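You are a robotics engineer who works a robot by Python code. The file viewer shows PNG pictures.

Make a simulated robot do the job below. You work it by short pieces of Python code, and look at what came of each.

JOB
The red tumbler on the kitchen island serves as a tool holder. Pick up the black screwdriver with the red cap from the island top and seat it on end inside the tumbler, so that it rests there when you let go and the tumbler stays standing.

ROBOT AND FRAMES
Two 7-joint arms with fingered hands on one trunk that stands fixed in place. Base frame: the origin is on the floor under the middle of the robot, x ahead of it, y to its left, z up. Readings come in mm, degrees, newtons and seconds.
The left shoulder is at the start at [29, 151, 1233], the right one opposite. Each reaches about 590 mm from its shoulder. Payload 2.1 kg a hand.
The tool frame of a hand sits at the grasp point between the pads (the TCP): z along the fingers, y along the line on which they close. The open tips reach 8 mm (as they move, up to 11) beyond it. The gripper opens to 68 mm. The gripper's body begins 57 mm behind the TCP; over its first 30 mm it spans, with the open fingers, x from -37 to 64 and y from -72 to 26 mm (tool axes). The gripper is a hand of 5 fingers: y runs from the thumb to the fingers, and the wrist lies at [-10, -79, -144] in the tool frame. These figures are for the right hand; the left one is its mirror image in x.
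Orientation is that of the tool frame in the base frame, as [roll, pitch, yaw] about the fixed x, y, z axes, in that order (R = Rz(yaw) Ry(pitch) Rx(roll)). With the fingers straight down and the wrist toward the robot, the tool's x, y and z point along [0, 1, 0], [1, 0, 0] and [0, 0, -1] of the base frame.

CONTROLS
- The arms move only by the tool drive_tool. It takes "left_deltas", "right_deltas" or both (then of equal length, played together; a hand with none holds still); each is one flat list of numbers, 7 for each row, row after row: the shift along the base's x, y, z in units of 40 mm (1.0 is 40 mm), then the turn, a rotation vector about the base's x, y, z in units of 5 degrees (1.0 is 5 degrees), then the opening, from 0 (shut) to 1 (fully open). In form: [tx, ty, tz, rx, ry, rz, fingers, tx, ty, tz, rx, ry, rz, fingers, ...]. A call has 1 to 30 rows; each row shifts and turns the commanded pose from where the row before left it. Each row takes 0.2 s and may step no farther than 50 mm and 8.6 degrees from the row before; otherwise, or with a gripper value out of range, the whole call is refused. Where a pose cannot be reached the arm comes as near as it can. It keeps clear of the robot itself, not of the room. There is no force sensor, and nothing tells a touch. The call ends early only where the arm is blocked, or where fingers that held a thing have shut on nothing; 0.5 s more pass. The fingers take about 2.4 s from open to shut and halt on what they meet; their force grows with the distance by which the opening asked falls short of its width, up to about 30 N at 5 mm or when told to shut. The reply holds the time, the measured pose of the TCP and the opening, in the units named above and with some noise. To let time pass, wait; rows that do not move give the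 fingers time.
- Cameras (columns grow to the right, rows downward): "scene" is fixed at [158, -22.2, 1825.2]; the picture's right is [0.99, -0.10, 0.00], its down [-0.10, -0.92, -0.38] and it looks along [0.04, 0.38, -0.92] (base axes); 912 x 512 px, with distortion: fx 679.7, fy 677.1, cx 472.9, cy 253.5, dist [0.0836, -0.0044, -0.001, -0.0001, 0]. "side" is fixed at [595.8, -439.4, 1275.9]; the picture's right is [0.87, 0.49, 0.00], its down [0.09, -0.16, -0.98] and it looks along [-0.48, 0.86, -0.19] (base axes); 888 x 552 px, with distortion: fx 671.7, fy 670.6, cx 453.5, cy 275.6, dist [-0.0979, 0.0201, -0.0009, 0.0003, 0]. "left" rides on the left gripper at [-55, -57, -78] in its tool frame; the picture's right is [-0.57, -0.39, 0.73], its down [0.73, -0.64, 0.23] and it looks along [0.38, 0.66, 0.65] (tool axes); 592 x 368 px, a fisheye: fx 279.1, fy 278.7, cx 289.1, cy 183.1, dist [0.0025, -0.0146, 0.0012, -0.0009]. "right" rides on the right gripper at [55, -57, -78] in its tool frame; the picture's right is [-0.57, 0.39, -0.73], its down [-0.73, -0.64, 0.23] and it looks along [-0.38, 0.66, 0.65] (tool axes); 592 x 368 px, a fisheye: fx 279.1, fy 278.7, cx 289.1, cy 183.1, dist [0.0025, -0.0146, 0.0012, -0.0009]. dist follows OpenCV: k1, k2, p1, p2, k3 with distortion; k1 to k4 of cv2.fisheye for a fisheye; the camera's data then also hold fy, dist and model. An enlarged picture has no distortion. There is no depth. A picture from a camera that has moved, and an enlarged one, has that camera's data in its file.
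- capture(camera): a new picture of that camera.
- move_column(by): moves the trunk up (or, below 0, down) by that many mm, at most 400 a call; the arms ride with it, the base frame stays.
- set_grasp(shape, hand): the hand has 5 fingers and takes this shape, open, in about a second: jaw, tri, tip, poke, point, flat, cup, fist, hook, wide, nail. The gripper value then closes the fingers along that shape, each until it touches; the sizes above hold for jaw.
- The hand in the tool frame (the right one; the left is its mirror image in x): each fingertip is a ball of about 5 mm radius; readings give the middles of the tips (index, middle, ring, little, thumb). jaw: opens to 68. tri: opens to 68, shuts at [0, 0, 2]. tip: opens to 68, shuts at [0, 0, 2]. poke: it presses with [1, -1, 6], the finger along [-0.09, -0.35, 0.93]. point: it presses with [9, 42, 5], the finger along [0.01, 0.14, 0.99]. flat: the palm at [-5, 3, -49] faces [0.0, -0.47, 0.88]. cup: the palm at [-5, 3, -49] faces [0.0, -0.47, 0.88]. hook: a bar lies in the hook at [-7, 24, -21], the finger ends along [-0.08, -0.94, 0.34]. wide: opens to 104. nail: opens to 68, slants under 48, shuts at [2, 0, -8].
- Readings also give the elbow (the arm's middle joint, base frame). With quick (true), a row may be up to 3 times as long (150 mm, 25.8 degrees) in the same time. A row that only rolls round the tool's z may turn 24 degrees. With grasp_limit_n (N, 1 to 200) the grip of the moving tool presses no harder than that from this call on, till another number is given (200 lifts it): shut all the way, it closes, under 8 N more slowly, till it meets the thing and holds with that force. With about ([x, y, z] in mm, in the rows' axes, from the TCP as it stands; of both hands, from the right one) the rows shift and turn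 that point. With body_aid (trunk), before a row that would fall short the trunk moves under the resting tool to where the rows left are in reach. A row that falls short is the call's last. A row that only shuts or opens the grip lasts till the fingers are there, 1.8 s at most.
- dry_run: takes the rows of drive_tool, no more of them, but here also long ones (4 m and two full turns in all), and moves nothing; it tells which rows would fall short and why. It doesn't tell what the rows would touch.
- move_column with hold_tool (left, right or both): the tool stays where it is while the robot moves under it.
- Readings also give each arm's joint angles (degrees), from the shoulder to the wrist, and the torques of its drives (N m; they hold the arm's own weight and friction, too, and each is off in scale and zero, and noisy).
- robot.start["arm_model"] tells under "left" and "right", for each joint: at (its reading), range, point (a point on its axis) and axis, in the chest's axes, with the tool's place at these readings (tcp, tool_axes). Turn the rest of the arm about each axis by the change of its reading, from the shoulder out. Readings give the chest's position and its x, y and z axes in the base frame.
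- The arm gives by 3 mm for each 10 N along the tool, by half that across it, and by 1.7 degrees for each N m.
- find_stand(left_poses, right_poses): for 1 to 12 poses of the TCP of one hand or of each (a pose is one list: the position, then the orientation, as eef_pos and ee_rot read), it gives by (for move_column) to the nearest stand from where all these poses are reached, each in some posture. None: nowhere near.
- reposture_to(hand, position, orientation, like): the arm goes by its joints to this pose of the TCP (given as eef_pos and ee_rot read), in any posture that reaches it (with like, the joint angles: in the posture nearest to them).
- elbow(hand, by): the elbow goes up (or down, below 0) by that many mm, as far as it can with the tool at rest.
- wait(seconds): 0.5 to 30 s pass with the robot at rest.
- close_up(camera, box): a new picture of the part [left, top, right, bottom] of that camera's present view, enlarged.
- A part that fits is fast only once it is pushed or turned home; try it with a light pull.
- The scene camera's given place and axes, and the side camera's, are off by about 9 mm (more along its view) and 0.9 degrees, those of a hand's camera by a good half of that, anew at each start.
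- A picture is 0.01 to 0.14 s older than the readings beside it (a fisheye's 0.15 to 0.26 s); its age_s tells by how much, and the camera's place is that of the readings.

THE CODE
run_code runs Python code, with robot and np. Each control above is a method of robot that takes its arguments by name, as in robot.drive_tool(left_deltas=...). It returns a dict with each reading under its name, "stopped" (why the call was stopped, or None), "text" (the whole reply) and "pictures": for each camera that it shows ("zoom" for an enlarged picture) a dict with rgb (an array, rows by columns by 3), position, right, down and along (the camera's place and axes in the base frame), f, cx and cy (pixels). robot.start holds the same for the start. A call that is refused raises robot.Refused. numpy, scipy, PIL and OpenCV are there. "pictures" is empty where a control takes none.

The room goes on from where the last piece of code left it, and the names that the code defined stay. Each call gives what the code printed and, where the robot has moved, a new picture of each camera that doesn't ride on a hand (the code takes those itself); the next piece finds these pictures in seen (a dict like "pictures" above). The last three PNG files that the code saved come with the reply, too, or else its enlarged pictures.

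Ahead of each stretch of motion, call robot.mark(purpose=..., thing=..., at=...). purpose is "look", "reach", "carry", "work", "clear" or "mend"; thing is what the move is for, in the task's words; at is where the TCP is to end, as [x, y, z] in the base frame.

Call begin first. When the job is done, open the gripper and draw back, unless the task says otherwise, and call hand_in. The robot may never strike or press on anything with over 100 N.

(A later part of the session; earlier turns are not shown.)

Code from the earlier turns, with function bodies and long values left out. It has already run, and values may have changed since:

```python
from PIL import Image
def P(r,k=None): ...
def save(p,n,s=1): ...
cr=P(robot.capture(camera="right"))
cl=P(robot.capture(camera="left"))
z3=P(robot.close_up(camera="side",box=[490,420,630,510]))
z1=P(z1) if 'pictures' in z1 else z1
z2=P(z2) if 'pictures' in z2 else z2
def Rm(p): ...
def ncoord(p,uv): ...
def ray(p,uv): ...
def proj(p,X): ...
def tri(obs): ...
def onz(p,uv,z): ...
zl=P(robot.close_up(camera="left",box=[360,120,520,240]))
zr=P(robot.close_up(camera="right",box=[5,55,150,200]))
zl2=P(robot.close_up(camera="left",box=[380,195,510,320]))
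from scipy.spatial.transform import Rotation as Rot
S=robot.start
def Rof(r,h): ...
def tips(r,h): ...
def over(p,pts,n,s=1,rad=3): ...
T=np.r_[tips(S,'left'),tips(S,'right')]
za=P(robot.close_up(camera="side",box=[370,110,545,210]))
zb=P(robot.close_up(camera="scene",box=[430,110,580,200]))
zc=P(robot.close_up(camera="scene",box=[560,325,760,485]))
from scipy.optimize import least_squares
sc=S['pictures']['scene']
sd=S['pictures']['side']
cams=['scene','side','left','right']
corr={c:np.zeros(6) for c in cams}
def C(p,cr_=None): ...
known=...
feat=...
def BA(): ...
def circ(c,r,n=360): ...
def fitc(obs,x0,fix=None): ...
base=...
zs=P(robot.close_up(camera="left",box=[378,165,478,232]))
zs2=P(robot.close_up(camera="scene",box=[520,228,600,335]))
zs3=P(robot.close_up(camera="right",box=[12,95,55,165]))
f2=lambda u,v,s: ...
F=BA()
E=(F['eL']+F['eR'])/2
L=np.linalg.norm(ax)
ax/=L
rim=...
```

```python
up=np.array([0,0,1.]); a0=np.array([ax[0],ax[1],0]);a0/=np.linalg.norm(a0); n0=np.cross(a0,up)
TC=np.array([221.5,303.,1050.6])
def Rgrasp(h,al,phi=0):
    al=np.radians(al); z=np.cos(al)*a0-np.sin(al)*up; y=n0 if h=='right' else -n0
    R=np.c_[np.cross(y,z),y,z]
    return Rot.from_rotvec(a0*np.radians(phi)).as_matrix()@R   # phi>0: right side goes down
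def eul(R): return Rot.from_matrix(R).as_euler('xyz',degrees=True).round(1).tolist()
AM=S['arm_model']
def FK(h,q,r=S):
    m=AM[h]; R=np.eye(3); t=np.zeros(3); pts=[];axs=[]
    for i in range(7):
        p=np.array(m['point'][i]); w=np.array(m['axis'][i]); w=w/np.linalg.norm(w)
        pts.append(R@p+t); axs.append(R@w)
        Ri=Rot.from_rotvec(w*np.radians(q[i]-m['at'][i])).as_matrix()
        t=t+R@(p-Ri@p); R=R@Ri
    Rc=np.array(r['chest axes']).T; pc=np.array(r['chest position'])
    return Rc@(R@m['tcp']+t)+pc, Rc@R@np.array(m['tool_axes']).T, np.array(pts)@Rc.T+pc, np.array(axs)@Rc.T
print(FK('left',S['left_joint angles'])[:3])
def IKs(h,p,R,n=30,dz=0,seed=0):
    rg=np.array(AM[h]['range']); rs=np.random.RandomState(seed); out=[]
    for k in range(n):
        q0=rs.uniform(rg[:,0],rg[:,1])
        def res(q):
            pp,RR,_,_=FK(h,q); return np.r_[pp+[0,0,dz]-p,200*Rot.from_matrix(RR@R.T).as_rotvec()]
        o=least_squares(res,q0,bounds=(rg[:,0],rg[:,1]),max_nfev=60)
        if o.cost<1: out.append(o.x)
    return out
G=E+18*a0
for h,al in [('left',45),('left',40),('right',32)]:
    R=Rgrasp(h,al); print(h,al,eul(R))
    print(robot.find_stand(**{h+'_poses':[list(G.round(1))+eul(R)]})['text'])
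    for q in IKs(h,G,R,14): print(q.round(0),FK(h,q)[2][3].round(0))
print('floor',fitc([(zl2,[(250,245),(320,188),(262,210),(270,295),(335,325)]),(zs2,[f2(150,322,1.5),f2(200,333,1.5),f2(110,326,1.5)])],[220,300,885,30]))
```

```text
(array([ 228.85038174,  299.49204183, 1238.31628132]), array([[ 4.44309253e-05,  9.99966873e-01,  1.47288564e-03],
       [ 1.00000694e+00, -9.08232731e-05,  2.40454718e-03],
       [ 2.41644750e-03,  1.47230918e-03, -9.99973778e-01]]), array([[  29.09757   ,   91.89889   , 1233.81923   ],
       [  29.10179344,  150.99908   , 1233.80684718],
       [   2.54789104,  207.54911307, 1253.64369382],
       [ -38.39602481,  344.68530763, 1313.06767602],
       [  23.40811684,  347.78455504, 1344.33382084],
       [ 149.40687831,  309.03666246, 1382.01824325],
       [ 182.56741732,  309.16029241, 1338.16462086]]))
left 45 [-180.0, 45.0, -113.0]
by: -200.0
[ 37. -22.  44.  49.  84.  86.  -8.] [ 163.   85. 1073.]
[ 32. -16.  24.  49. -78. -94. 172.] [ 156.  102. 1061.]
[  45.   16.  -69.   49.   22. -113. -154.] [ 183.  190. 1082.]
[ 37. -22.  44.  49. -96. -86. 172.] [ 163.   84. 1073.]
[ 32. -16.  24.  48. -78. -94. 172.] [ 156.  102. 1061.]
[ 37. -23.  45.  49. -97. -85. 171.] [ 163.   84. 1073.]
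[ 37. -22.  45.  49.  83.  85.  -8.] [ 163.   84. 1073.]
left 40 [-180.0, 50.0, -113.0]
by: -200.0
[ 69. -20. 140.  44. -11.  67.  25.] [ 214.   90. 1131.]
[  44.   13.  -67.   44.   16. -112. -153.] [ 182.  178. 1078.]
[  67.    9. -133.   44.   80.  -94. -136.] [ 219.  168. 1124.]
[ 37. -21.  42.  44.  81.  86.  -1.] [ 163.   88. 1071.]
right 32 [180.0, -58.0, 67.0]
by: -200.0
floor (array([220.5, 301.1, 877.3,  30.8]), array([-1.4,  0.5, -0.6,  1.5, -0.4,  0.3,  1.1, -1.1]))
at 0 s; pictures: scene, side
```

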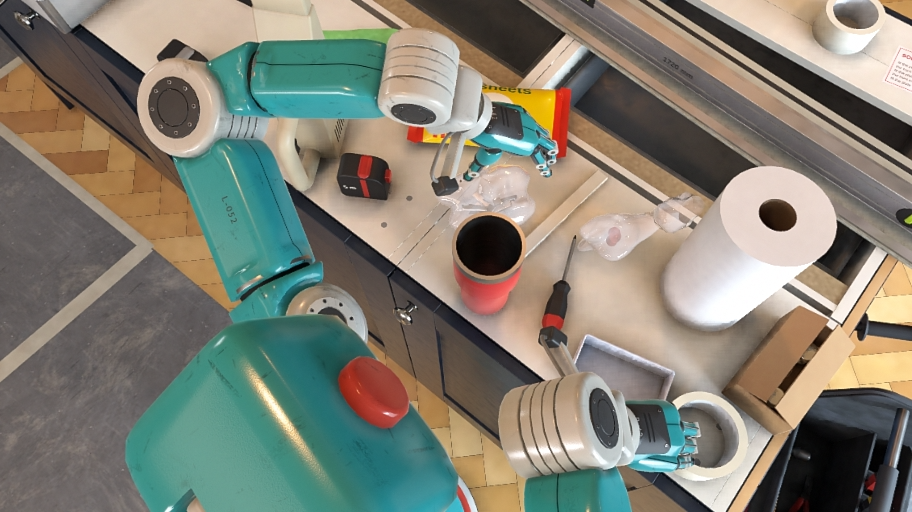

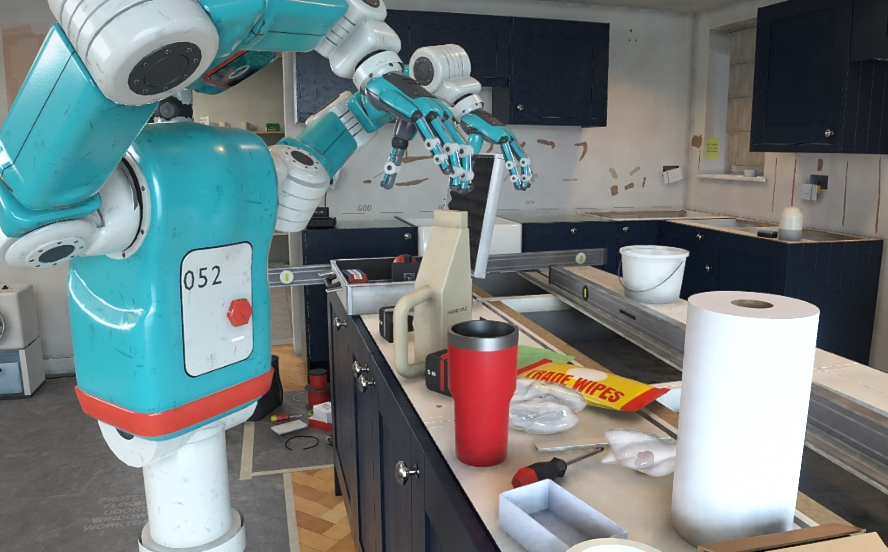

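```python
def gam(p,n,g=.5,s=1.5):
    im=Image.fromarray((255*(p['rgb']/255.)**g).astype('uint8')); im.resize((int(im.width*s),int(im.height*s)),Image.LANCZOS).save(n)
zf=P(robot.close_up(camera="left",box=[432,228,492,288])); zf['cam']='left'; gam(zf,'zf.png')
zf2=P(robot.close_up(camera="scene",box=[445,205,535,320])); zf2['cam']='scene'; gam(zf2,'zf2.png')
zf3=P(robot.close_up(camera="side",box=[435,312,530,475])); zf3['cam']='side'; save(zf3,'zf3.png',1.5)
```

```text
at 0 s; pictures: zf.png, zf2.png, zf3.png
```

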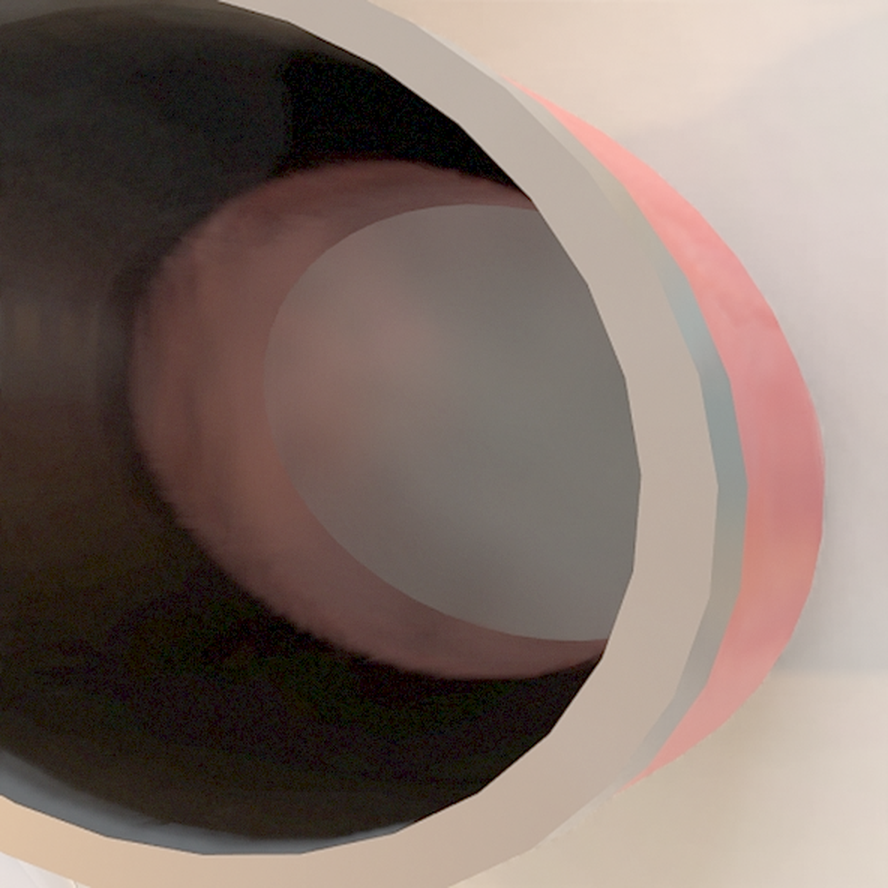

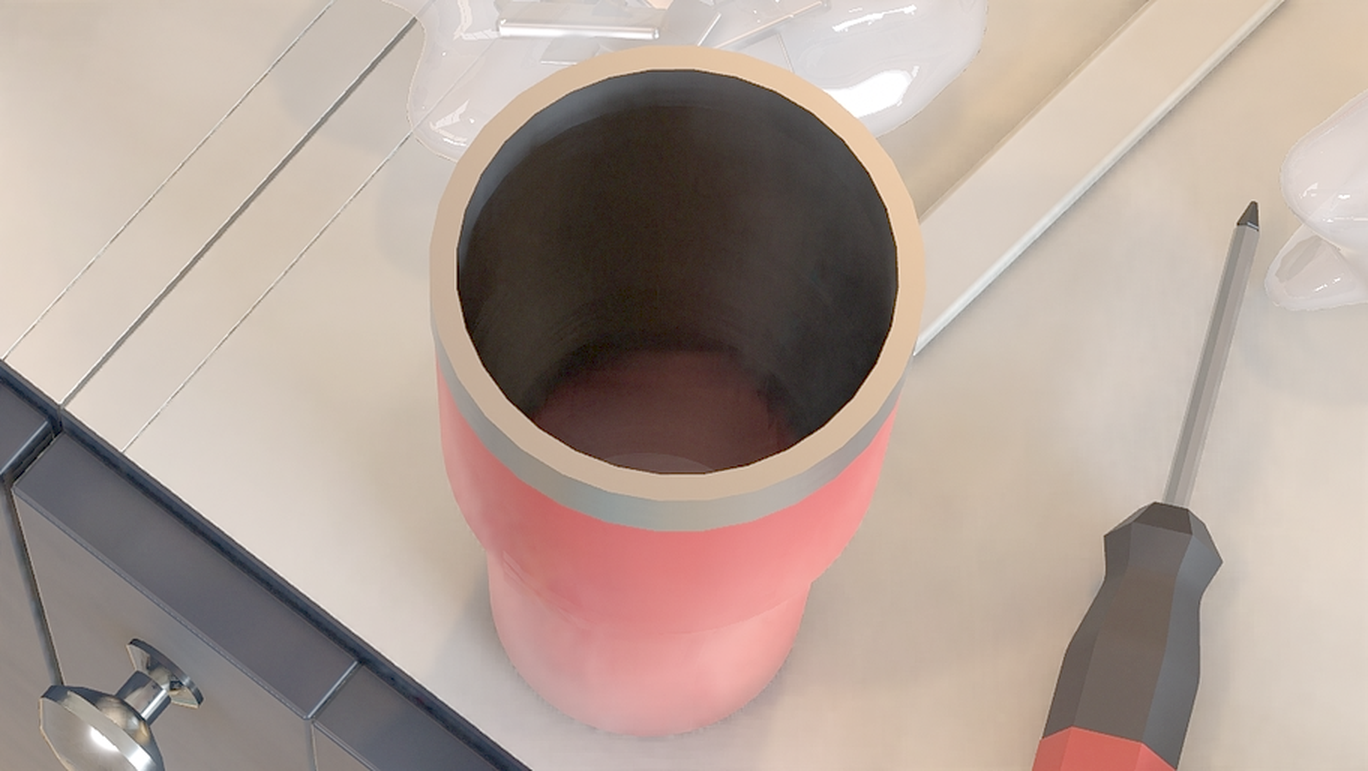

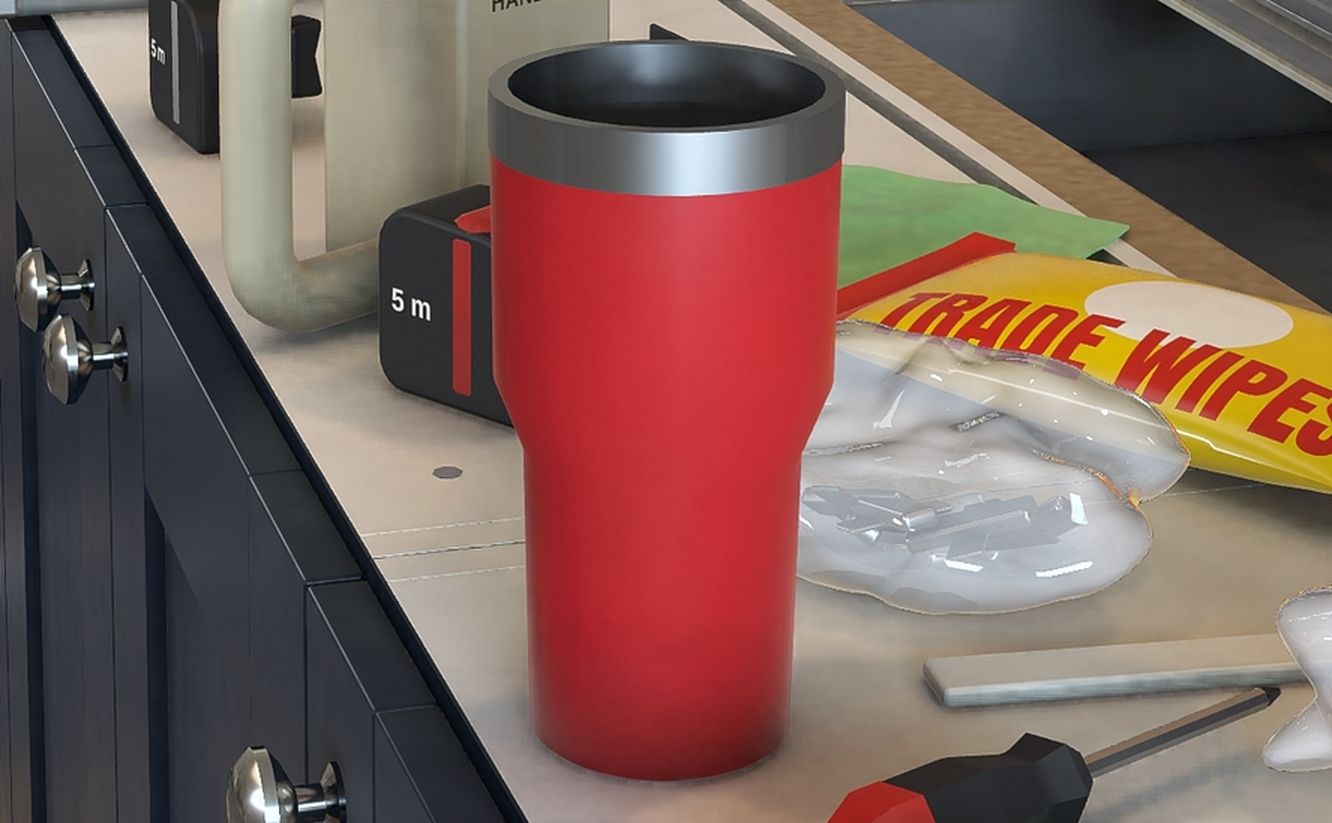

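```python
print('floor',fitc([(zf,[f2(*u,1.5) for u in [(470,204),(530,209),(330,249),(265,385),(300,508),(420,603),(580,640)]]),(zf2,[f2(*u,1.5) for u in [(645,453),(612,456),(690,461),(710,469)]])],[220,300,885,30]))
print('base',fitc([(zf3,[f2(*u,1.5) for u in [(665,780),(540,742),(590,770),(740,769),(783,742)]]),(zf2,[f2(*u,1.5) for u in [(650,737),(540,695),(750,700)]])],[220,300,875,35]))
def rows_between(poses,g):
    out=[]
    for i in range(1,len(poses)):
        (p0,R0),(p1,R1)=poses[i-1],poses[i]
        gi=g[i-1] if hasattr(g,'__len__') else g
        out+=list((np.array(p1)-p0)/40)+list(np.degrees(Rot.from_matrix(R1@R0.T).as_rotvec())/5)+[gi]
    return [float(x) for x in out]
def cur(r,h): return np.array(r[h+'_eef_pos'],float),Rof(r,h)
for al in (45,50):
    R=Rgrasp('left',al)
    print(robot.dry_run(left_deltas=rows_between([cur(S,'left'),(G+[0,0,200],R),(G+[0,0,100],R),(G+[0,0,50],R),(G,R)],1))['text'])
R=Rgrasp('right',32)
print(robot.dry_run(right_deltas=rows_between([cur(S,'right'),(G+[0,0,250],R),(G+[0,0,200],R),(G+[0,0,100],R),(G+[0,0,50],R),(G,R)],1))['text'])
```

```text
floor (array([221.3, 301.5, 875.9,  30.8]), array([ 0.5,  0.7, -0.7, -2. ,  3.5, -0.3, -1.1,  0.1,  0.7, -0.6, -0.6]))
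base (array([221.2, 301.1, 875.5,  34.5]), array([-0.2, -0. ,  0.1,  0. ,  0.1,  0.4, -0.2, -0.3]))
left hand would fall short: row 1, 2, 3, 4 (row 1: joint 4 at its end (1 is at the shoulder); short by 137.0 mm and 123.0 degrees; another posture of the arm reaches the last pose; with body_aid the robot looks for a place from which the rows are in reach)
left fingertips at the last pose, as now bent (base frame): [[277.0, 262.0, 891.0], [273.0, 256.0, 882.0], [269.0, 247.0, 877.0], [265.0, 232.0, 878.0], [346.0, 229.0, 889.0]]
left hand would fall short: row 1, 2, 3, 4 (row 1: joint 4 at its end (1 is at the shoulder); short by 134.0 mm and 120.0 degrees; another posture of the arm reaches the last pose; with body_aid the robot looks for a place from which the rows are in reach)
left fingertips at the last pose, as now bent (base frame): [[277.0, 262.0, 890.0], [273.0, 255.0, 882.0], [269.0, 246.0, 878.0], [265.0, 231.0, 880.0], [346.0, 229.0, 888.0]]
right hand would fall short: row 3, 4, 5 (row 3: joint 2, 5 at its end (1 is at the shoulder); short by 90.0 mm and 0.0 degrees; the last pose is in reach with the trunk moved by -200.0 mm; with body_aid the robot looks for a place from which the rows are in reach)
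right fingertips at the last pose, as now bent (base frame): [[348.0, 232.0, 891.0], [347.0, 227.0, 881.0], [343.0, 219.0, 874.0], [335.0, 205.0, 872.0], [276.0, 259.0, 888.0]]
at 0 s; pictures: scene, side
```

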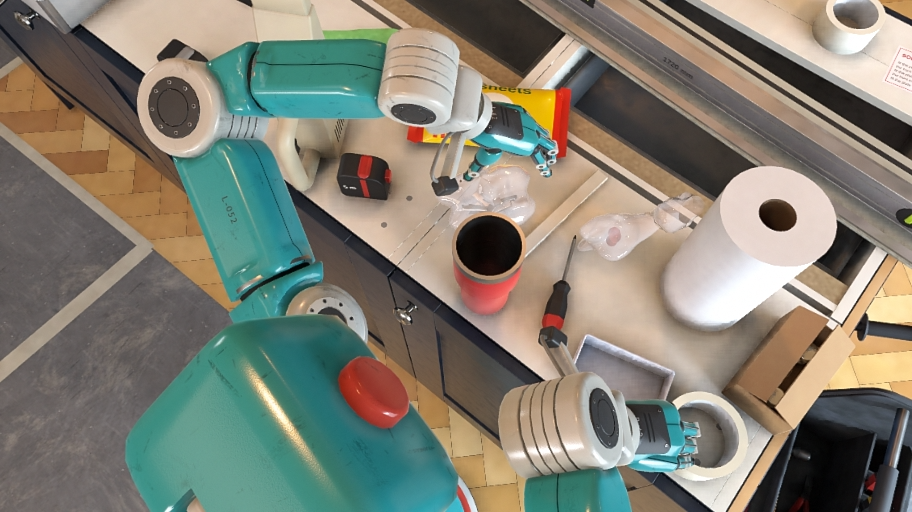

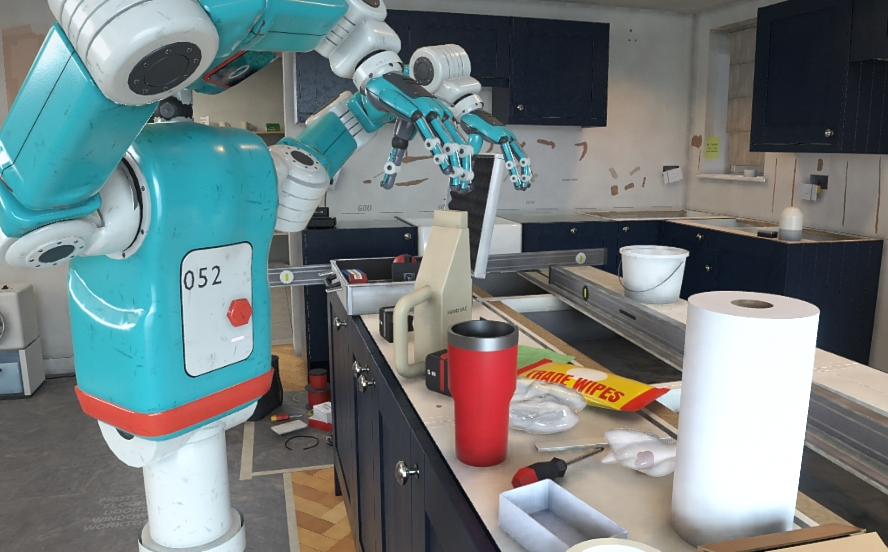

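```python
def RG(al,phi=0):
    al=np.radians(al); z=np.cos(al)*a0-np.sin(al)*up; y=n0
    return Rot.from_rotvec(a0*np.radians(phi)).as_matrix()@np.c_[np.cross(y,z),y,z]
for al in (25,30,35):
    R=RG(al); Rp=RG(al+80)
    print(al,eul(R),eul(Rp))
    print(robot.dry_run(left_deltas=rows_between([cur(S,'left'),(G+[0,-20,220],R),(G+[0,-10,100],R),(G+[0,0,50],R),(G,R),(G+[0,0,200],R),(TC+[0,0,170],Rp),(TC+[0,0,-30],Rp)],1))['text'])
for q in IKs('left',G,RG(30),20): print(q.round(0),FK('left',q)[2][3].round(0))
print('door gap outer',tri([(C(zf3),f2(306,585,1.5)),(C(zl2),(549,388)),(C(zf2),f2(310,716,1.5))]))
print('door gap inner',tri([(C(zf3),f2(365,579,1.5)),(C(zl2),(488,376)),(C(zf2),f2(358,663,1.5))]))
for uv in [(465,0),(480,300),(500,590)]: print('top edge',onz(C(zl),uv,874))
for uv in [(524,0),(541,300),(560,590)]: print('door edge',onz(C(zl),uv,870))
print('knob',tri([(C(z1),(35,342)),(C(z2),(86,386))]))
print('left cam body',onz(C(zb),(115,432),1320),onz(C(zb),(115,432),1325))
print('vac top',tri([(C(sd),(450,212)),(C(sc),(282,2))]))
```

```text
25 [180.0, -65.0, 67.0] [-180.0, 15.0, 67.0]
left hand would fall short: row 1, 2, 3, 4, 5, 6 (row 1: joint 4 at its end (1 is at the shoulder); short by 98.0 mm and 40.0 degrees; another posture of the arm reaches the last pose; with body_aid the robot looks for a place from which the rows are in reach)
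left fingertips at the last pose, as now bent (base frame): [[252.0, 284.0, 1021.0], [257.0, 293.0, 1017.0], [262.0, 303.0, 1017.0], [265.0, 316.0, 1026.0], [183.0, 317.0, 1021.0]]
30 [-180.0, -60.0, 67.0] [-180.0, 20.0, 67.0]
left hand would fall short: row 1, 2, 3, 4, 5, 6 (row 1: joint 4 at its end (1 is at the shoulder); short by 94.0 mm and 36.0 degrees; another posture of the arm reaches the last pose; with body_aid the robot looks for a place from which the rows are in reach)
left fingertips at the last pose, as now bent (base frame): [[252.0, 283.0, 1021.0], [257.0, 292.0, 1016.0], [261.0, 303.0, 1016.0], [265.0, 316.0, 1023.0], [183.0, 317.0, 1021.0]]
35 [-180.0, -55.0, 67.0] [180.0, 25.0, 67.0]
left hand would fall short: row 1, 2, 3, 4, 5, 6 (row 1: joint 4 at its end (1 is at the shoulder); short by 86.0 mm and 30.0 degrees; another posture of the arm reaches the last pose; with body_aid the robot looks for a place from which the rows are in reach)
left fingertips at the last pose, as now bent (base frame): [[252.0, 283.0, 1022.0], [257.0, 292.0, 1016.0], [261.0, 302.0, 1014.0], [265.0, 316.0, 1021.0], [183.0, 317.0, 1021.0]]
[  62.   43. -129.   99.  -15.  -87.   71.] [ 171.  284. 1131.]
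[  4.  41. -48.  99. -43. -64.  31.] [  53.  281. 1058.]
[ -7. -23.  27.  99.  -4. -14. -84.] [  20.   76. 1027.]
[-13.   1.   2.  99. -49. -29. -14.] [  -4.  157. 1017.]
[ 40.  49. -99.  99. -27. -81.  55.] [ 125.  300. 1104.]
[-11. -12.  15.  99. -37. -19. -39.] [   3.  113. 1019.]
[ -7. -22.  27.  99.  -6. -14. -81.] [  19.   78. 1027.]
[ -7. -22.  26.  99.  -7. -14. -80.] [  18.   79. 1026.]
[-12.  -8.  11.  99. 138.  21. 149.] [  -0.  125. 1017.]
[ 13.  46. -60.  99. -39. -69.  37.] [  72.  292. 1071.]
[-12.  16. -12.  99. -51. -41.   4.] [   2.  207. 1023.]
door gap outer (array([141.5, 270.2, 909.1]), [10.3, 8.7, 3.6])
door gap inner (array([152.7, 281.3, 909.1]), [9.8, 8.6, 3.8])
top edge [381.7  70.2 874. ]
top edge [268.1 186.7 874. ]
top edge [174.5 280.2 874. ]
door edge [361.7  60.3 870. ]
door edge [253.5 172.9 870. ]
door edge [164.5 264.5 870. ]
knob (array([ 96.9, 294.3, 821.9]), [0.2, 0.2])
left cam body [ 167.4  248.  1320. ] [ 167.2  245.3 1325. ]
vac top (array([   4.5,  596.1, 1168.7]), [2.1, 2.1])
at 0 s; pictures: scene, side
```

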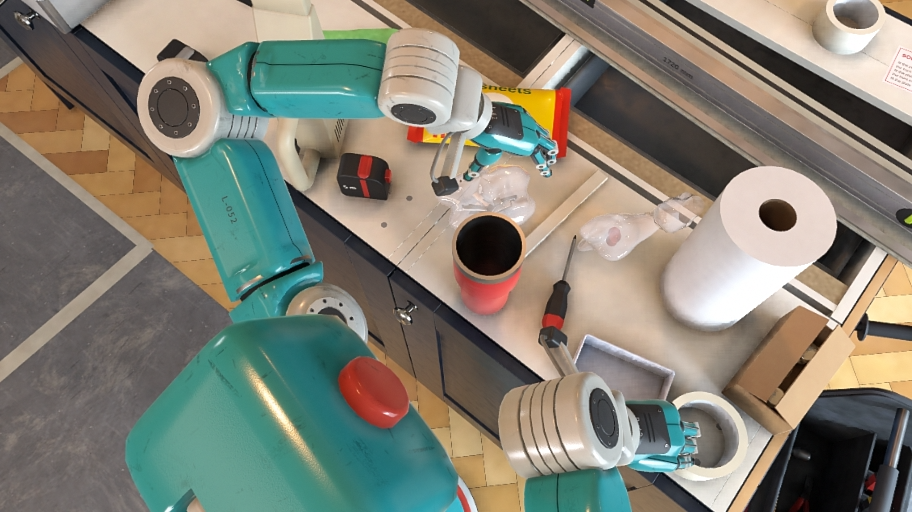

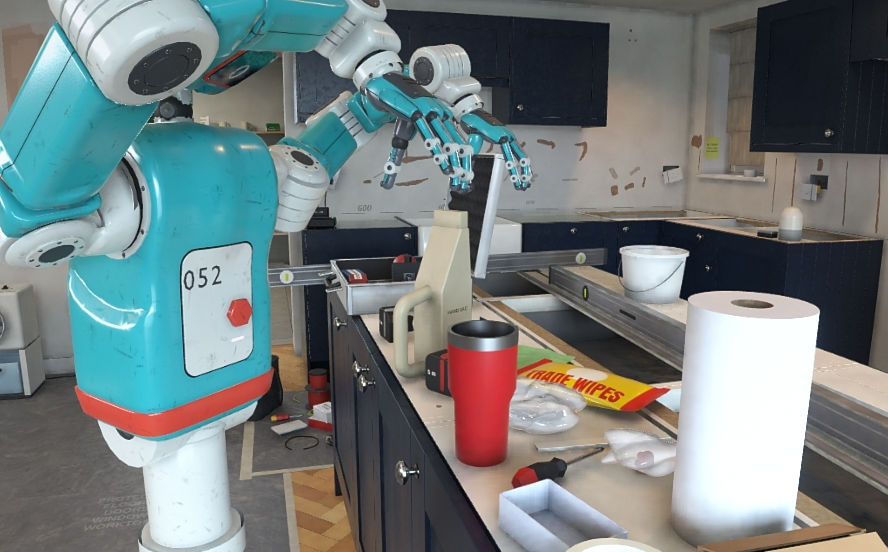

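```python
from scipy.interpolate import CubicSpline, PchipInterpolator
from scipy.spatial.transform import RotationSpline
WT=np.array([10,-79,-144.])
def byW(W,R): return (np.array(W,float)-R@WT,R)
def path(keys,step=28,rstep=6,ease=True,nmin=3):
    p=np.array([k[0] for k in keys]); r=Rot.from_matrix([k[1] for k in keys])
    d=[max(np.linalg.norm(p[i+1]-p[i])/step,np.degrees((r[i+1]*r[i].inv()).magnitude())/rstep,1e-3) for i in range(len(p)-1)]
    t=np.r_[0,np.cumsum(d)]; n=max(nmin,int(np.ceil(t[-1]))+(2 if ease else 0))
    w=np.ones(n)
    if ease and n>=5: w[[0,-1]]=.35; w[[1,-2]]=.7
    s=np.r_[0,np.cumsum(w)]/w.sum()*t[-1]; s[-1]=t[-1]
    return list(zip(PchipInterpolator(t,p)(s),RotationSpline(t,r)(s).as_matrix()))
al=33;R=RG(al)
keys=[cur(S,'left'),byW((235,250,1270),Rot.from_euler('z',12,degrees=True).as_matrix()@RG(68)),byW((240,180,1125),RG(45)),(G+[0,0,45]-12*a0,R),(G,R)]
ps=path(keys); print(len(ps))
d=robot.dry_run(left_deltas=rows_between(ps,.65)); print({k:v for k,v in d.items() if k!='pictures'})
Rp=RG(al+78)
keys2=keys+[(G+[0,0,50],R),byW((265,210,1170),RG(60)),byW((270,290,1320),RG(90)),(TC+[0,0,165],Rp),(TC+[0,0,-30],Rp)]
for k in keys2: print(k[0].round(0),(k[0]+k[1]@WT).round(0))
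print(robot.dry_run(left_deltas=rows_between(keys2,.65))['text'])
```

```text
18
{'stopped': None, 'text': 'every row is in reach\nleft fingertips at the last pose, as now bent (base frame): [[345.0, 228.0, 885.0], [348.0, 234.0, 894.0], [350.0, 237.0, 904.0], [346.0, 233.0, 919.0], [274.0, 259.0, 889.0]]', 'every row is in reach': '', 'left fingertips at the last pose, as now bent (base frame)': [[345.0, 228.0, 885.0], [348.0, 234.0, 894.0], [350.0, 237.0, 904.0], [346.0, 233.0, 919.0], [274.0, 259.0, 889.0]]}
[ 233.  301. 1236.] [ 154.  311. 1380.]
[ 321.  279. 1133.] [ 235.  250. 1270.]
[ 350.  236. 1016.] [ 240.  180. 1125.]
[308. 233. 933.] [ 190.  158. 1020.]
[313. 244. 888.] [195. 169. 975.]
[313. 244. 938.] [ 195.  169. 1025.]
[ 362.  237. 1040.] [ 265.  210. 1170.]
[ 339.  250. 1176.] [ 270.  290. 1320.]
[ 222.  303. 1216.] [ 173.  390. 1346.]
[ 222.  303. 1021.] [ 173.  390. 1151.]
every row is in reach
left fingertips at the last pose, as now bent (base frame): [[252.0, 284.0, 1021.0], [257.0, 292.0, 1016.0], [261.0, 303.0, 1015.0], [265.0, 316.0, 1023.0], [183.0, 317.0, 1021.0]]
at 0 s; pictures: scene, side
```

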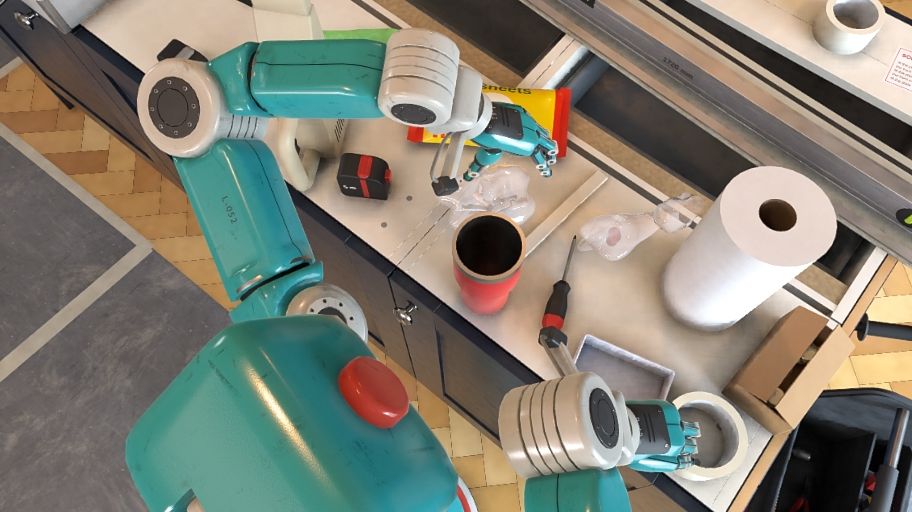

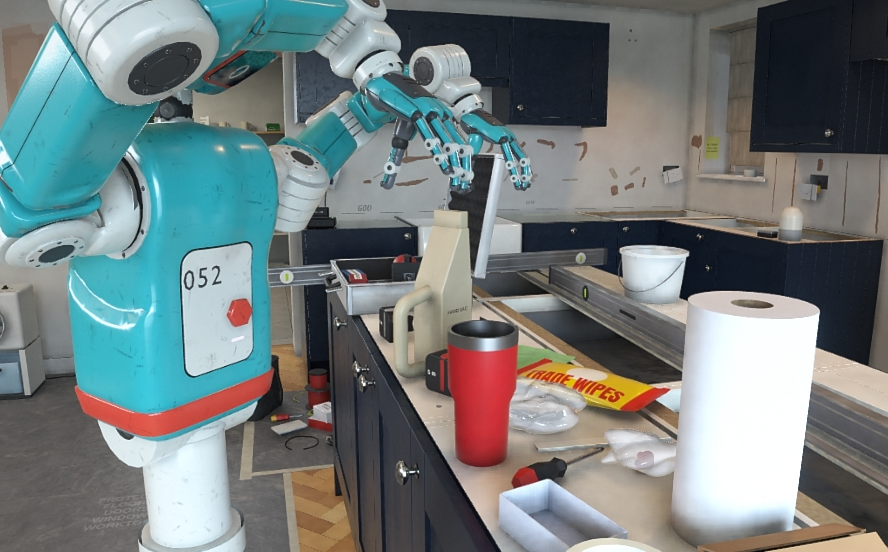

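```python
robot.mark(purpose="reach",thing="black screwdriver with the red cap",at=[float(x) for x in G.round(0)])
r=robot.set_grasp(shape="tri",hand="left"); print(r['text'])
def Z(cam,box,n=None,s=1):
    p=P(robot.close_up(camera=cam,box=[int(b) for b in box])); p['cam']=cam
    if n: save(p,n,s)
    return p
def CAP(cam,n=None,s=1):
    p=P(robot.capture(camera=cam)); p['cam']=cam
    if n: save(p,n,s)
    return p
h1=Z('side',[440,95,545,200],'h1.png'); h2=Z('scene',[430,100,580,200],'h2.png'); h3=Z('left',[130,130,370,340],'h3.png',1.5)
```

```text
clock: 0.9
left_eef_pos: [232.6, 300.9, 1235.6]
left_ee_rot: [-179.9, 0.0, 90.0]
left_gripper_width: 64.5
left_shape: tri
left_fingertips: [[-6.3, 38.4, 2.4], [6.2, 39.0, 2.9], [16.8, -5.4, -32.9], [24.0, -6.4, -34.4], [-0.2, -39.2, 1.6]]
left_joint angles: [55.6, 120.5, -24.5, 122.2, 112.7, -70.5, 17.4]
left_joint torques: [-0.06, 2.23, 2.08, -1.22, -0.08, 0.2, 0.02]
left_elbow: [-40.0, 342.2, 1313.1]
right_eef_pos: [298.4, 41.6, 1249.8]
right_ee_rot: [-179.9, 0.1, 90.0]
right_gripper_width: 67.7
right_shape: jaw
right_fingertips: [[3.5, 38.6, 1.5], [-7.6, 40.2, 2.3], [-17.5, 39.5, 0.0], [-28.2, 36.6, -12.1], [-0.5, -38.8, 0.7]]
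right_joint angles: [127.0, 12.0, -83.2, 101.8, -91.0, 96.7, -90.4]
right_joint torques: [4.8, 1.68, 1.82, -1.29, -0.22, -0.07, -0.02]
right_elbow: [205.5, -170.6, 1359.0]
trunk travel left (down, up): [-473.0, 431.0]
chest position: [12.1, 2.5, 1234.4]
chest axes: [[0.9991, -0.0001, -0.0422], [0.0, 1.0, -0.0019], [0.0422, 0.0019, 0.9991]]
at 1 s; pictures: scene, side, h1.png, h2.png, h3.png
```

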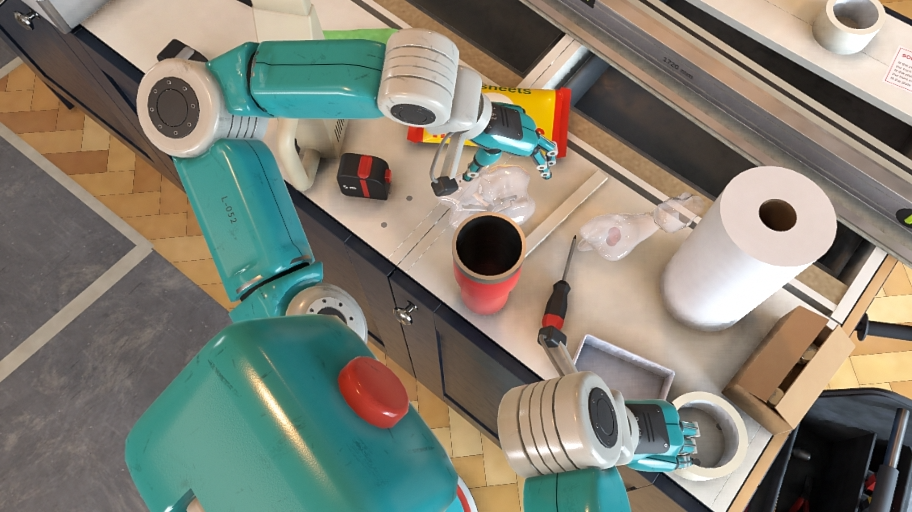

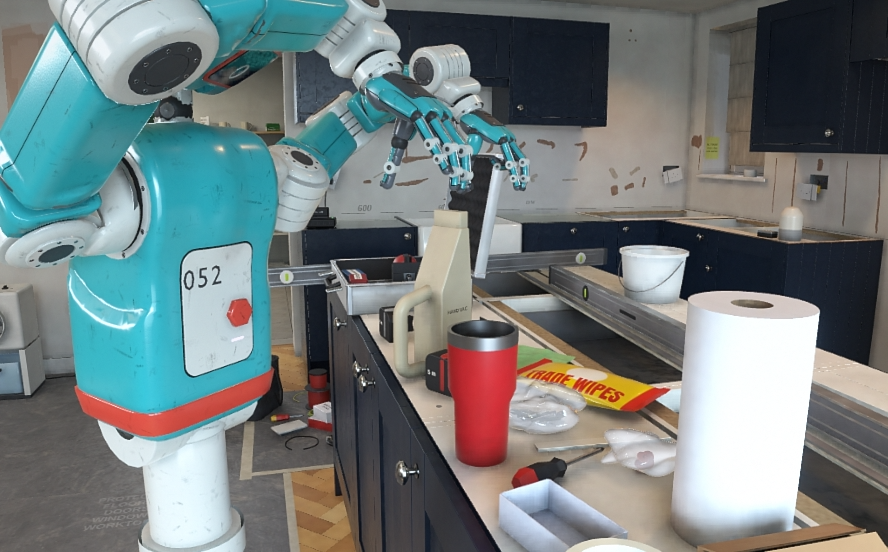

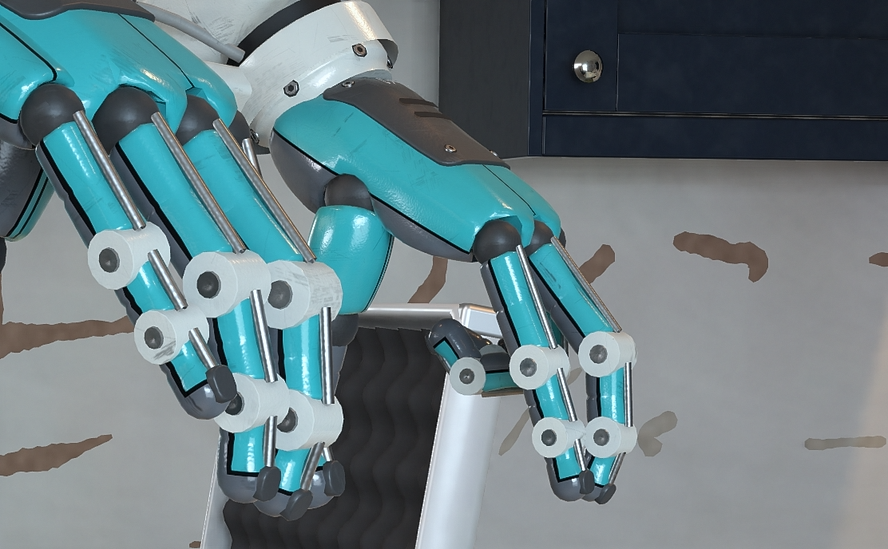

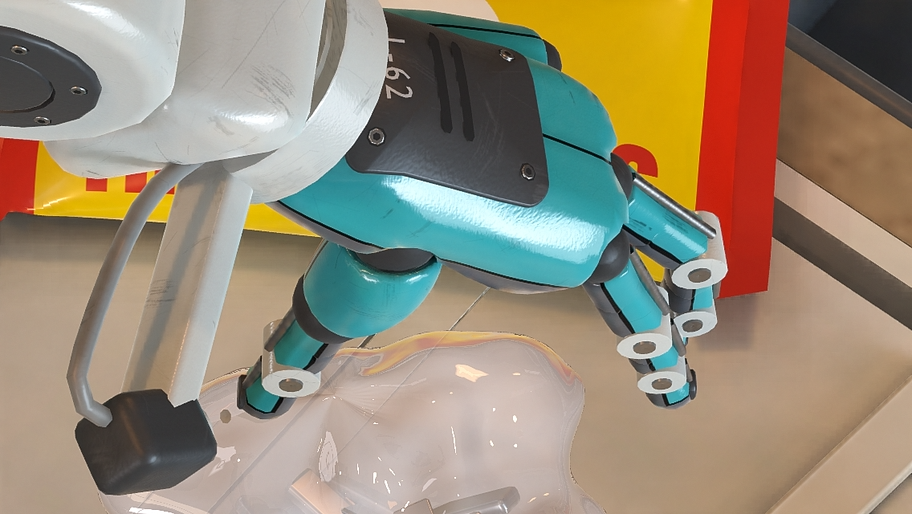

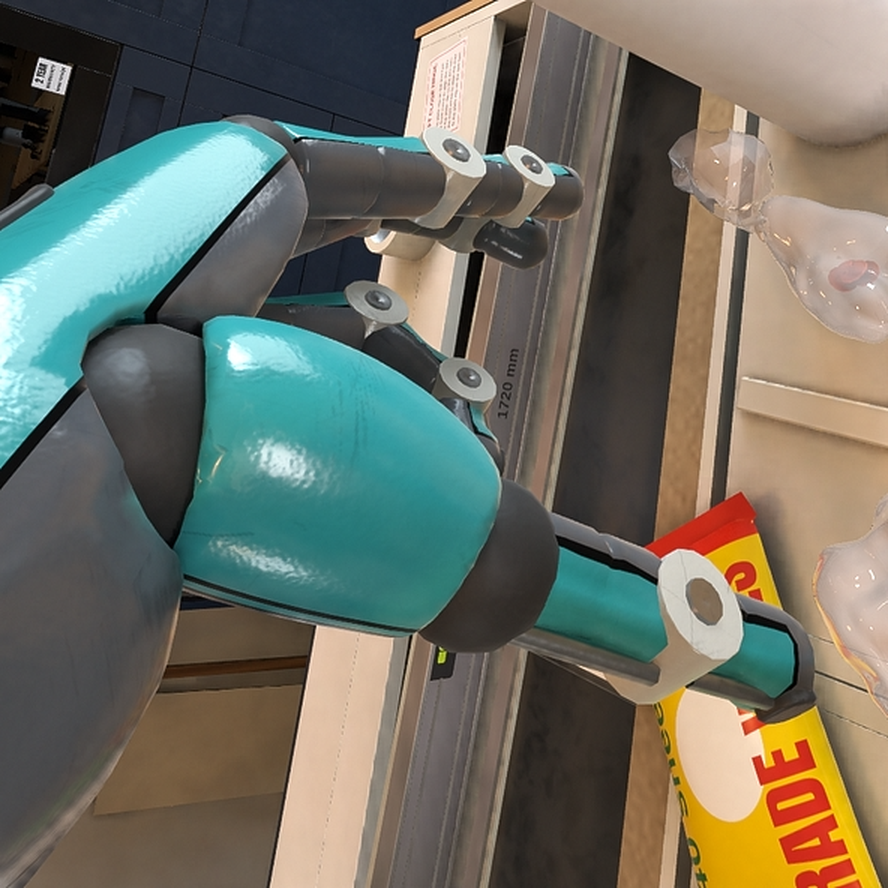

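```python
p_,R_=cur(r,'left')
def tl(obs):
    X,e=tri([(C(p),uv) for p,uv in obs]); return (R_.T@(X-p_)).round(1),e
print('idx PIP cap',tl([(h1,(528,367)),(h2,(644,346)),(h3,f2(456,150,1.5))]))
print('idx DIP cap',tl([(h1,(548,437)),(h2,(661,384)),(h3,f2(531,162,1.5))]))
print('idx MCP',tl([(h1,(497,245)),(h2,(604,258))]))
print('mid MCP',tl([(h1,(532,243)),(h2,(608,182))]))
print('mid PIP cap',tl([(h1,(598,353)),(h2,(699,276))]))
print('mid DIP cap',tl([(h1,(601,437)),(h2,(695,325))]))
print('ring DIP cap',tl([(h1,(466,376)),(h3,f2(470,377,1.5))]))
def onx(p,uv,x):
    o,d=ray(C(p),uv); o=R_.T@(o-p_); d=R_.T@d; return (o+d*(x-o[0])/d[0]).round(1)
print('ring PIP cap',onx(h3,f2(378,299,1.5),12))
print('thumb IP cap',tl([(h2,(291,386)),(h3,f2(704,602,1.5))]))
print('thumb MCP',tl([(h2,(326,308)),(h3,f2(478,565,1.5))]))
print('thumb CMC',tl([(h1,(348,205)),(h3,f2(190,420,1.5))]))
# right hand joints (mirror) from the side picture
pr,Rr=cur(r,'right')
def onxr(p,uv,x):
    o,d=ray(C(p),uv); o=Rr.T@(o-pr); d=Rr.T@d; return (o+d*(x-o[0])/d[0]).round(1)
print('R little MCP',onxr(h1,(52,116),-31),'PIP',onxr(h1,(108,259),-36),'DIP',onxr(h1,(153,337),-34),'ring MCP',onxr(h1,(128,120),-19),'PIP',onxr(h1,(208,285),-25))
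print('cam corners',[ (R_.T@(onz(C(h2),uv,1322)-p_)).round(0) for uv in [(75,428),(100,494),(180,485),(217,450),(160,390),(68,375),(85,290),(150,185),(122,390),(198,400)]])
```

```text
idx PIP cap (array([-11.2,  28.8, -24.7]), [0.2, 0.3, 0.3])
idx DIP cap (array([-10.9,  33.9,  -9. ]), [0.1, 0.3, 0.2])
idx MCP (array([ -8.4,  19.1, -52.5]), [0.1, 0.1])
mid MCP (array([  6.3,  21.6, -53.2]), [0.5, 0.5])
mid PIP cap (array([  0.5,  40.9, -28. ]), [0.1, 0.1])
mid DIP cap (array([ 0.7, 42.3, -8.9]), [0.3, 0.3])
ring DIP cap (array([  6.4,   3.7, -21.2]), [1.3, 1.3])
ring PIP cap [ 12.   21.9 -26. ]
thumb IP cap (array([ -6.4, -35.6, -12.9]), [0.1, 0.1])
thumb MCP (array([ -3.7, -29.3, -35.6]), [0.0, 0.0])
thumb CMC (array([ -8.5, -19.9, -61.2]), [0.8, 0.8])
R little MCP [-31.   10.5 -53.6] PIP [-36.   23.4 -32.2] DIP [-34.   30.  -20.7] ring MCP [-19.   16.8 -53.4] PIP [-25.   34.4 -28.4]
cam corners [array([-51., -77., -86.]), array([-63., -74., -86.]), array([-63., -61., -86.]), array([-57., -55., -86.]), array([-45., -63., -86.]), array([-41., -77., -86.]), array([-25., -73., -86.]), array([ -6., -61., -86.]), array([-44., -69., -86.]), array([-47., -57., -86.])]
at 1 s; pictures: none, as the robot has not moved
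```

```python
al=26; R=RG(al); G=E+20*a0; G[2]=889.5
SH=np.array([31,151,1233.])
def dtumb(X):
    X=np.atleast_2d(X); h=np.maximum(np.hypot(X[:,0]-TC[0],X[:,1]-TC[1])-46,0); v=np.maximum(X[:,2]-TC[2],0); return np.hypot(h,v)
def elbows(W):
    d=np.linalg.norm(W-SH); e=(W-SH)/d; l=(220**2-203**2+d*d)/2/d; rr=np.sqrt(220**2-l*l)
    u=np.array([0,1,0.]);u-=e*(u@e);u/=np.linalg.norm(u); v=np.cross(e,u)
    return [SH+l*e+rr*(np.cos(t)*u+np.sin(t)*v) for t in np.radians([-60,-30,0,20,40])]
HB=[((-57,-66,-86),17),((10,-46,-100),30),((10,-79,-144),48),((10,-15,-70),28),((0,-30,-10),8),((0,30,0),12)]
pre=G+[0,0,50]-10*a0
keys=[cur(r,'left'),byW((228,250,1270),Rot.from_euler('z',12,degrees=True).as_matrix()@RG(65)),byW((230,178,1120),RG(39)),(pre,R)]
ps=path(keys)
for p,Rr_ in ps+[(G,R)]:
    W=p+Rr_@WT
    print(p.round(0),W.round(0),round(np.linalg.norm(W-SH)),'hand',round(min(dtumb(p+Rr_@np.array(c))[0]-rad for c,rad in HB)),'fore',[round(dtumb(np.linspace(e,W,12)).min()-35) for e in elbows(W)])
print(robot.dry_run(left_deltas=rows_between(ps+[(G,R)],.63))['text'])
```

```text
[ 233.  301. 1236.] [ 154.  311. 1380.] 249 hand 173 fore [93, 125, 205, 257, 286]
[ 240.  301. 1229.] [ 161.  307. 1373.] 247 hand 166 fore [85, 122, 205, 255, 282]
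[ 256.  300. 1215.] [ 176.  299. 1359.] 243 hand 153 fore [70, 119, 205, 250, 271]
[ 276.  297. 1195.] [ 195.  287. 1338.] 237 hand 137 fore [53, 114, 201, 239, 252]
[ 293.  293. 1174.] [ 211.  274. 1315.] 233 hand 123 fore [39, 110, 194, 225, 229]
[ 307.  289. 1153.] [ 223.  261. 1291.] 228 hand 104 fore [30, 105, 182, 205, 205]
[ 317.  285. 1131.] [ 229.  247. 1265.] 222 hand 84 fore [27, 100, 168, 179, 179]
[ 326.  277. 1109.] [ 232.  232. 1236.] 217 hand 66 fore [32, 91, 150, 153, 153]
[ 333.  267. 1086.] [ 234.  216. 1207.] 215 hand 52 fore [36, 78, 125, 127, 127]
[ 339.  257. 1063.] [ 234.  200. 1176.] 217 hand 47 fore [38, 63, 100, 103, 103]
[ 343.  248. 1039.] [ 232.  186. 1144.] 223 hand 50 fore [40, 47, 76, 83, 83]
[ 344.  243. 1015.] [ 229.  176. 1112.] 233 hand 51 fore [41, 33, 52, 63, 67]
[338. 240. 991.] [ 220.  167. 1080.] 244 hand 47 fore [46, 26, 33, 44, 54]
[326. 238. 966.] [ 206.  159. 1047.] 256 hand 42 fore [58, 32, 19, 28, 41]
[315. 237. 948.] [ 194.  154. 1023.] 266 hand 35 fore [66, 43, 16, 19, 32]
[310. 237. 940.] [ 188.  152. 1012.] 271 hand 31 fore [71, 49, 17, 15, 27]
[314. 246. 890.] [192. 162. 962.] 316 hand 27 fore [62, 46, 15, 0, 7]
every row is in reach
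left fingertips at the last pose, as now bent (base frame): [[346.0, 230.0, 884.0], [349.0, 235.0, 895.0], [298.0, 227.0, 920.0], [297.0, 228.0, 928.0], [276.0, 261.0, 890.0]]
at 1 s; pictures: scene, side
```

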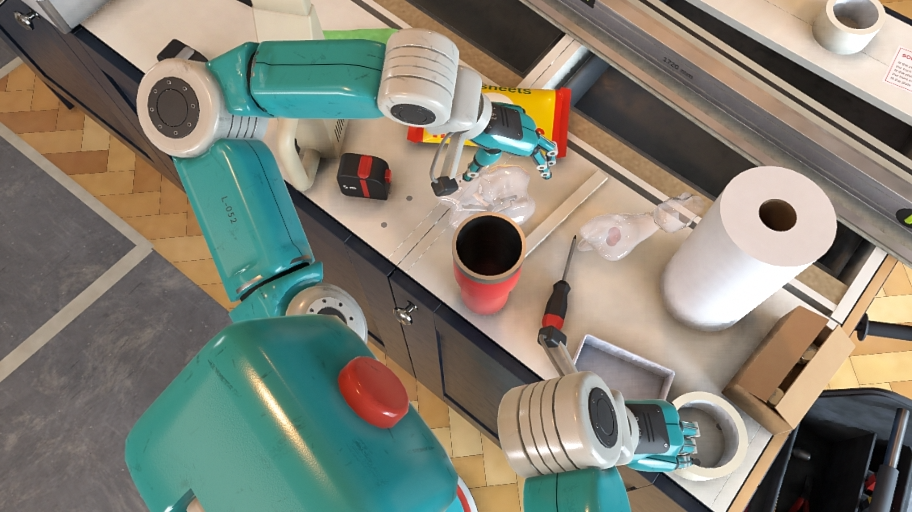

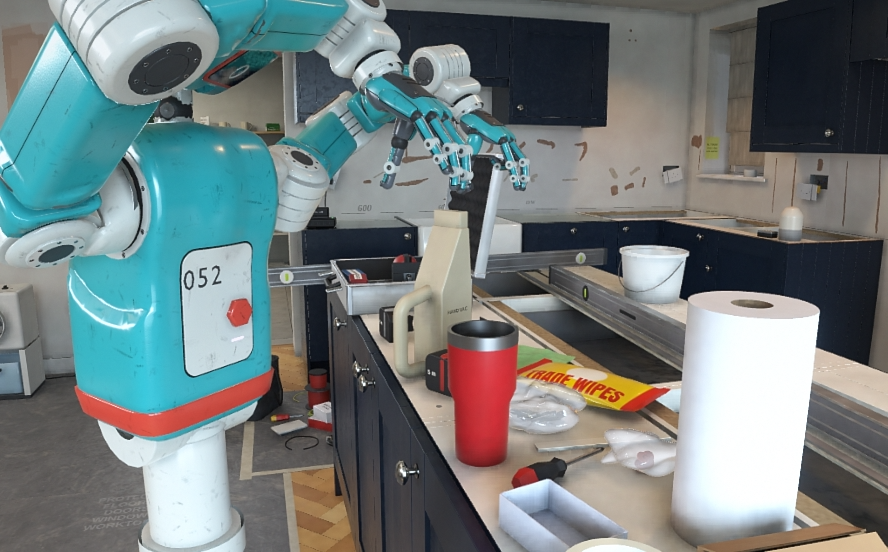

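```python
pre=G+[0,0,62]-12*a0+6*n0
keys=[cur(r,'left'),byW((228,250,1270),Rot.from_euler('z',12,degrees=True).as_matrix()@RG(65)),byW((228,172,1120),RG(39)),(pre,R)]
ps=path(keys)
g=list(np.linspace(1,.62,len(ps))[1:]); g=[max(.62,1-(1-x)*1.6) for x in g]
rows=rows_between(ps,g)
d=robot.dry_run(left_deltas=rows)['text']; print(d)
def show(r):
    for k in ['stopped','clock','left_eef_pos','left_ee_rot','left_gripper_width','left_fingertips','left_joint angles','left_joint torques','left_elbow','chest position']: print(k,r[k])
if d.startswith('every row'):
    robot.mark(purpose="reach",thing="black screwdriver with the red cap",at=[float(x) for x in G.round(0)])
    r=robot.drive_tool(left_deltas=rows); show(r); cmd=ps[-1]; print(pre,eul(R))
    c1=CAP('left','c1.png',2); s1=Z('side',[380,330,620,500],'s1.png'); t1=Z('scene',[400,200,640,400],'t1.png')
```

```text
left hand would fall short: row 12, 13, 14, 15 (row 12: joint 1, 2 at its end (1 is at the shoulder); short by 5.0 mm and 1.0 degrees; another posture of the arm reaches the last pose; with body_aid the robot looks for a place from which the rows are in reach)
left fingertips at the last pose, as now bent (base frame): [[347.0, 216.0, 947.0], [350.0, 222.0, 957.0], [299.0, 214.0, 982.0], [298.0, 214.0, 990.0], [277.0, 248.0, 952.0]]
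at 1 s; pictures: scene, side
```

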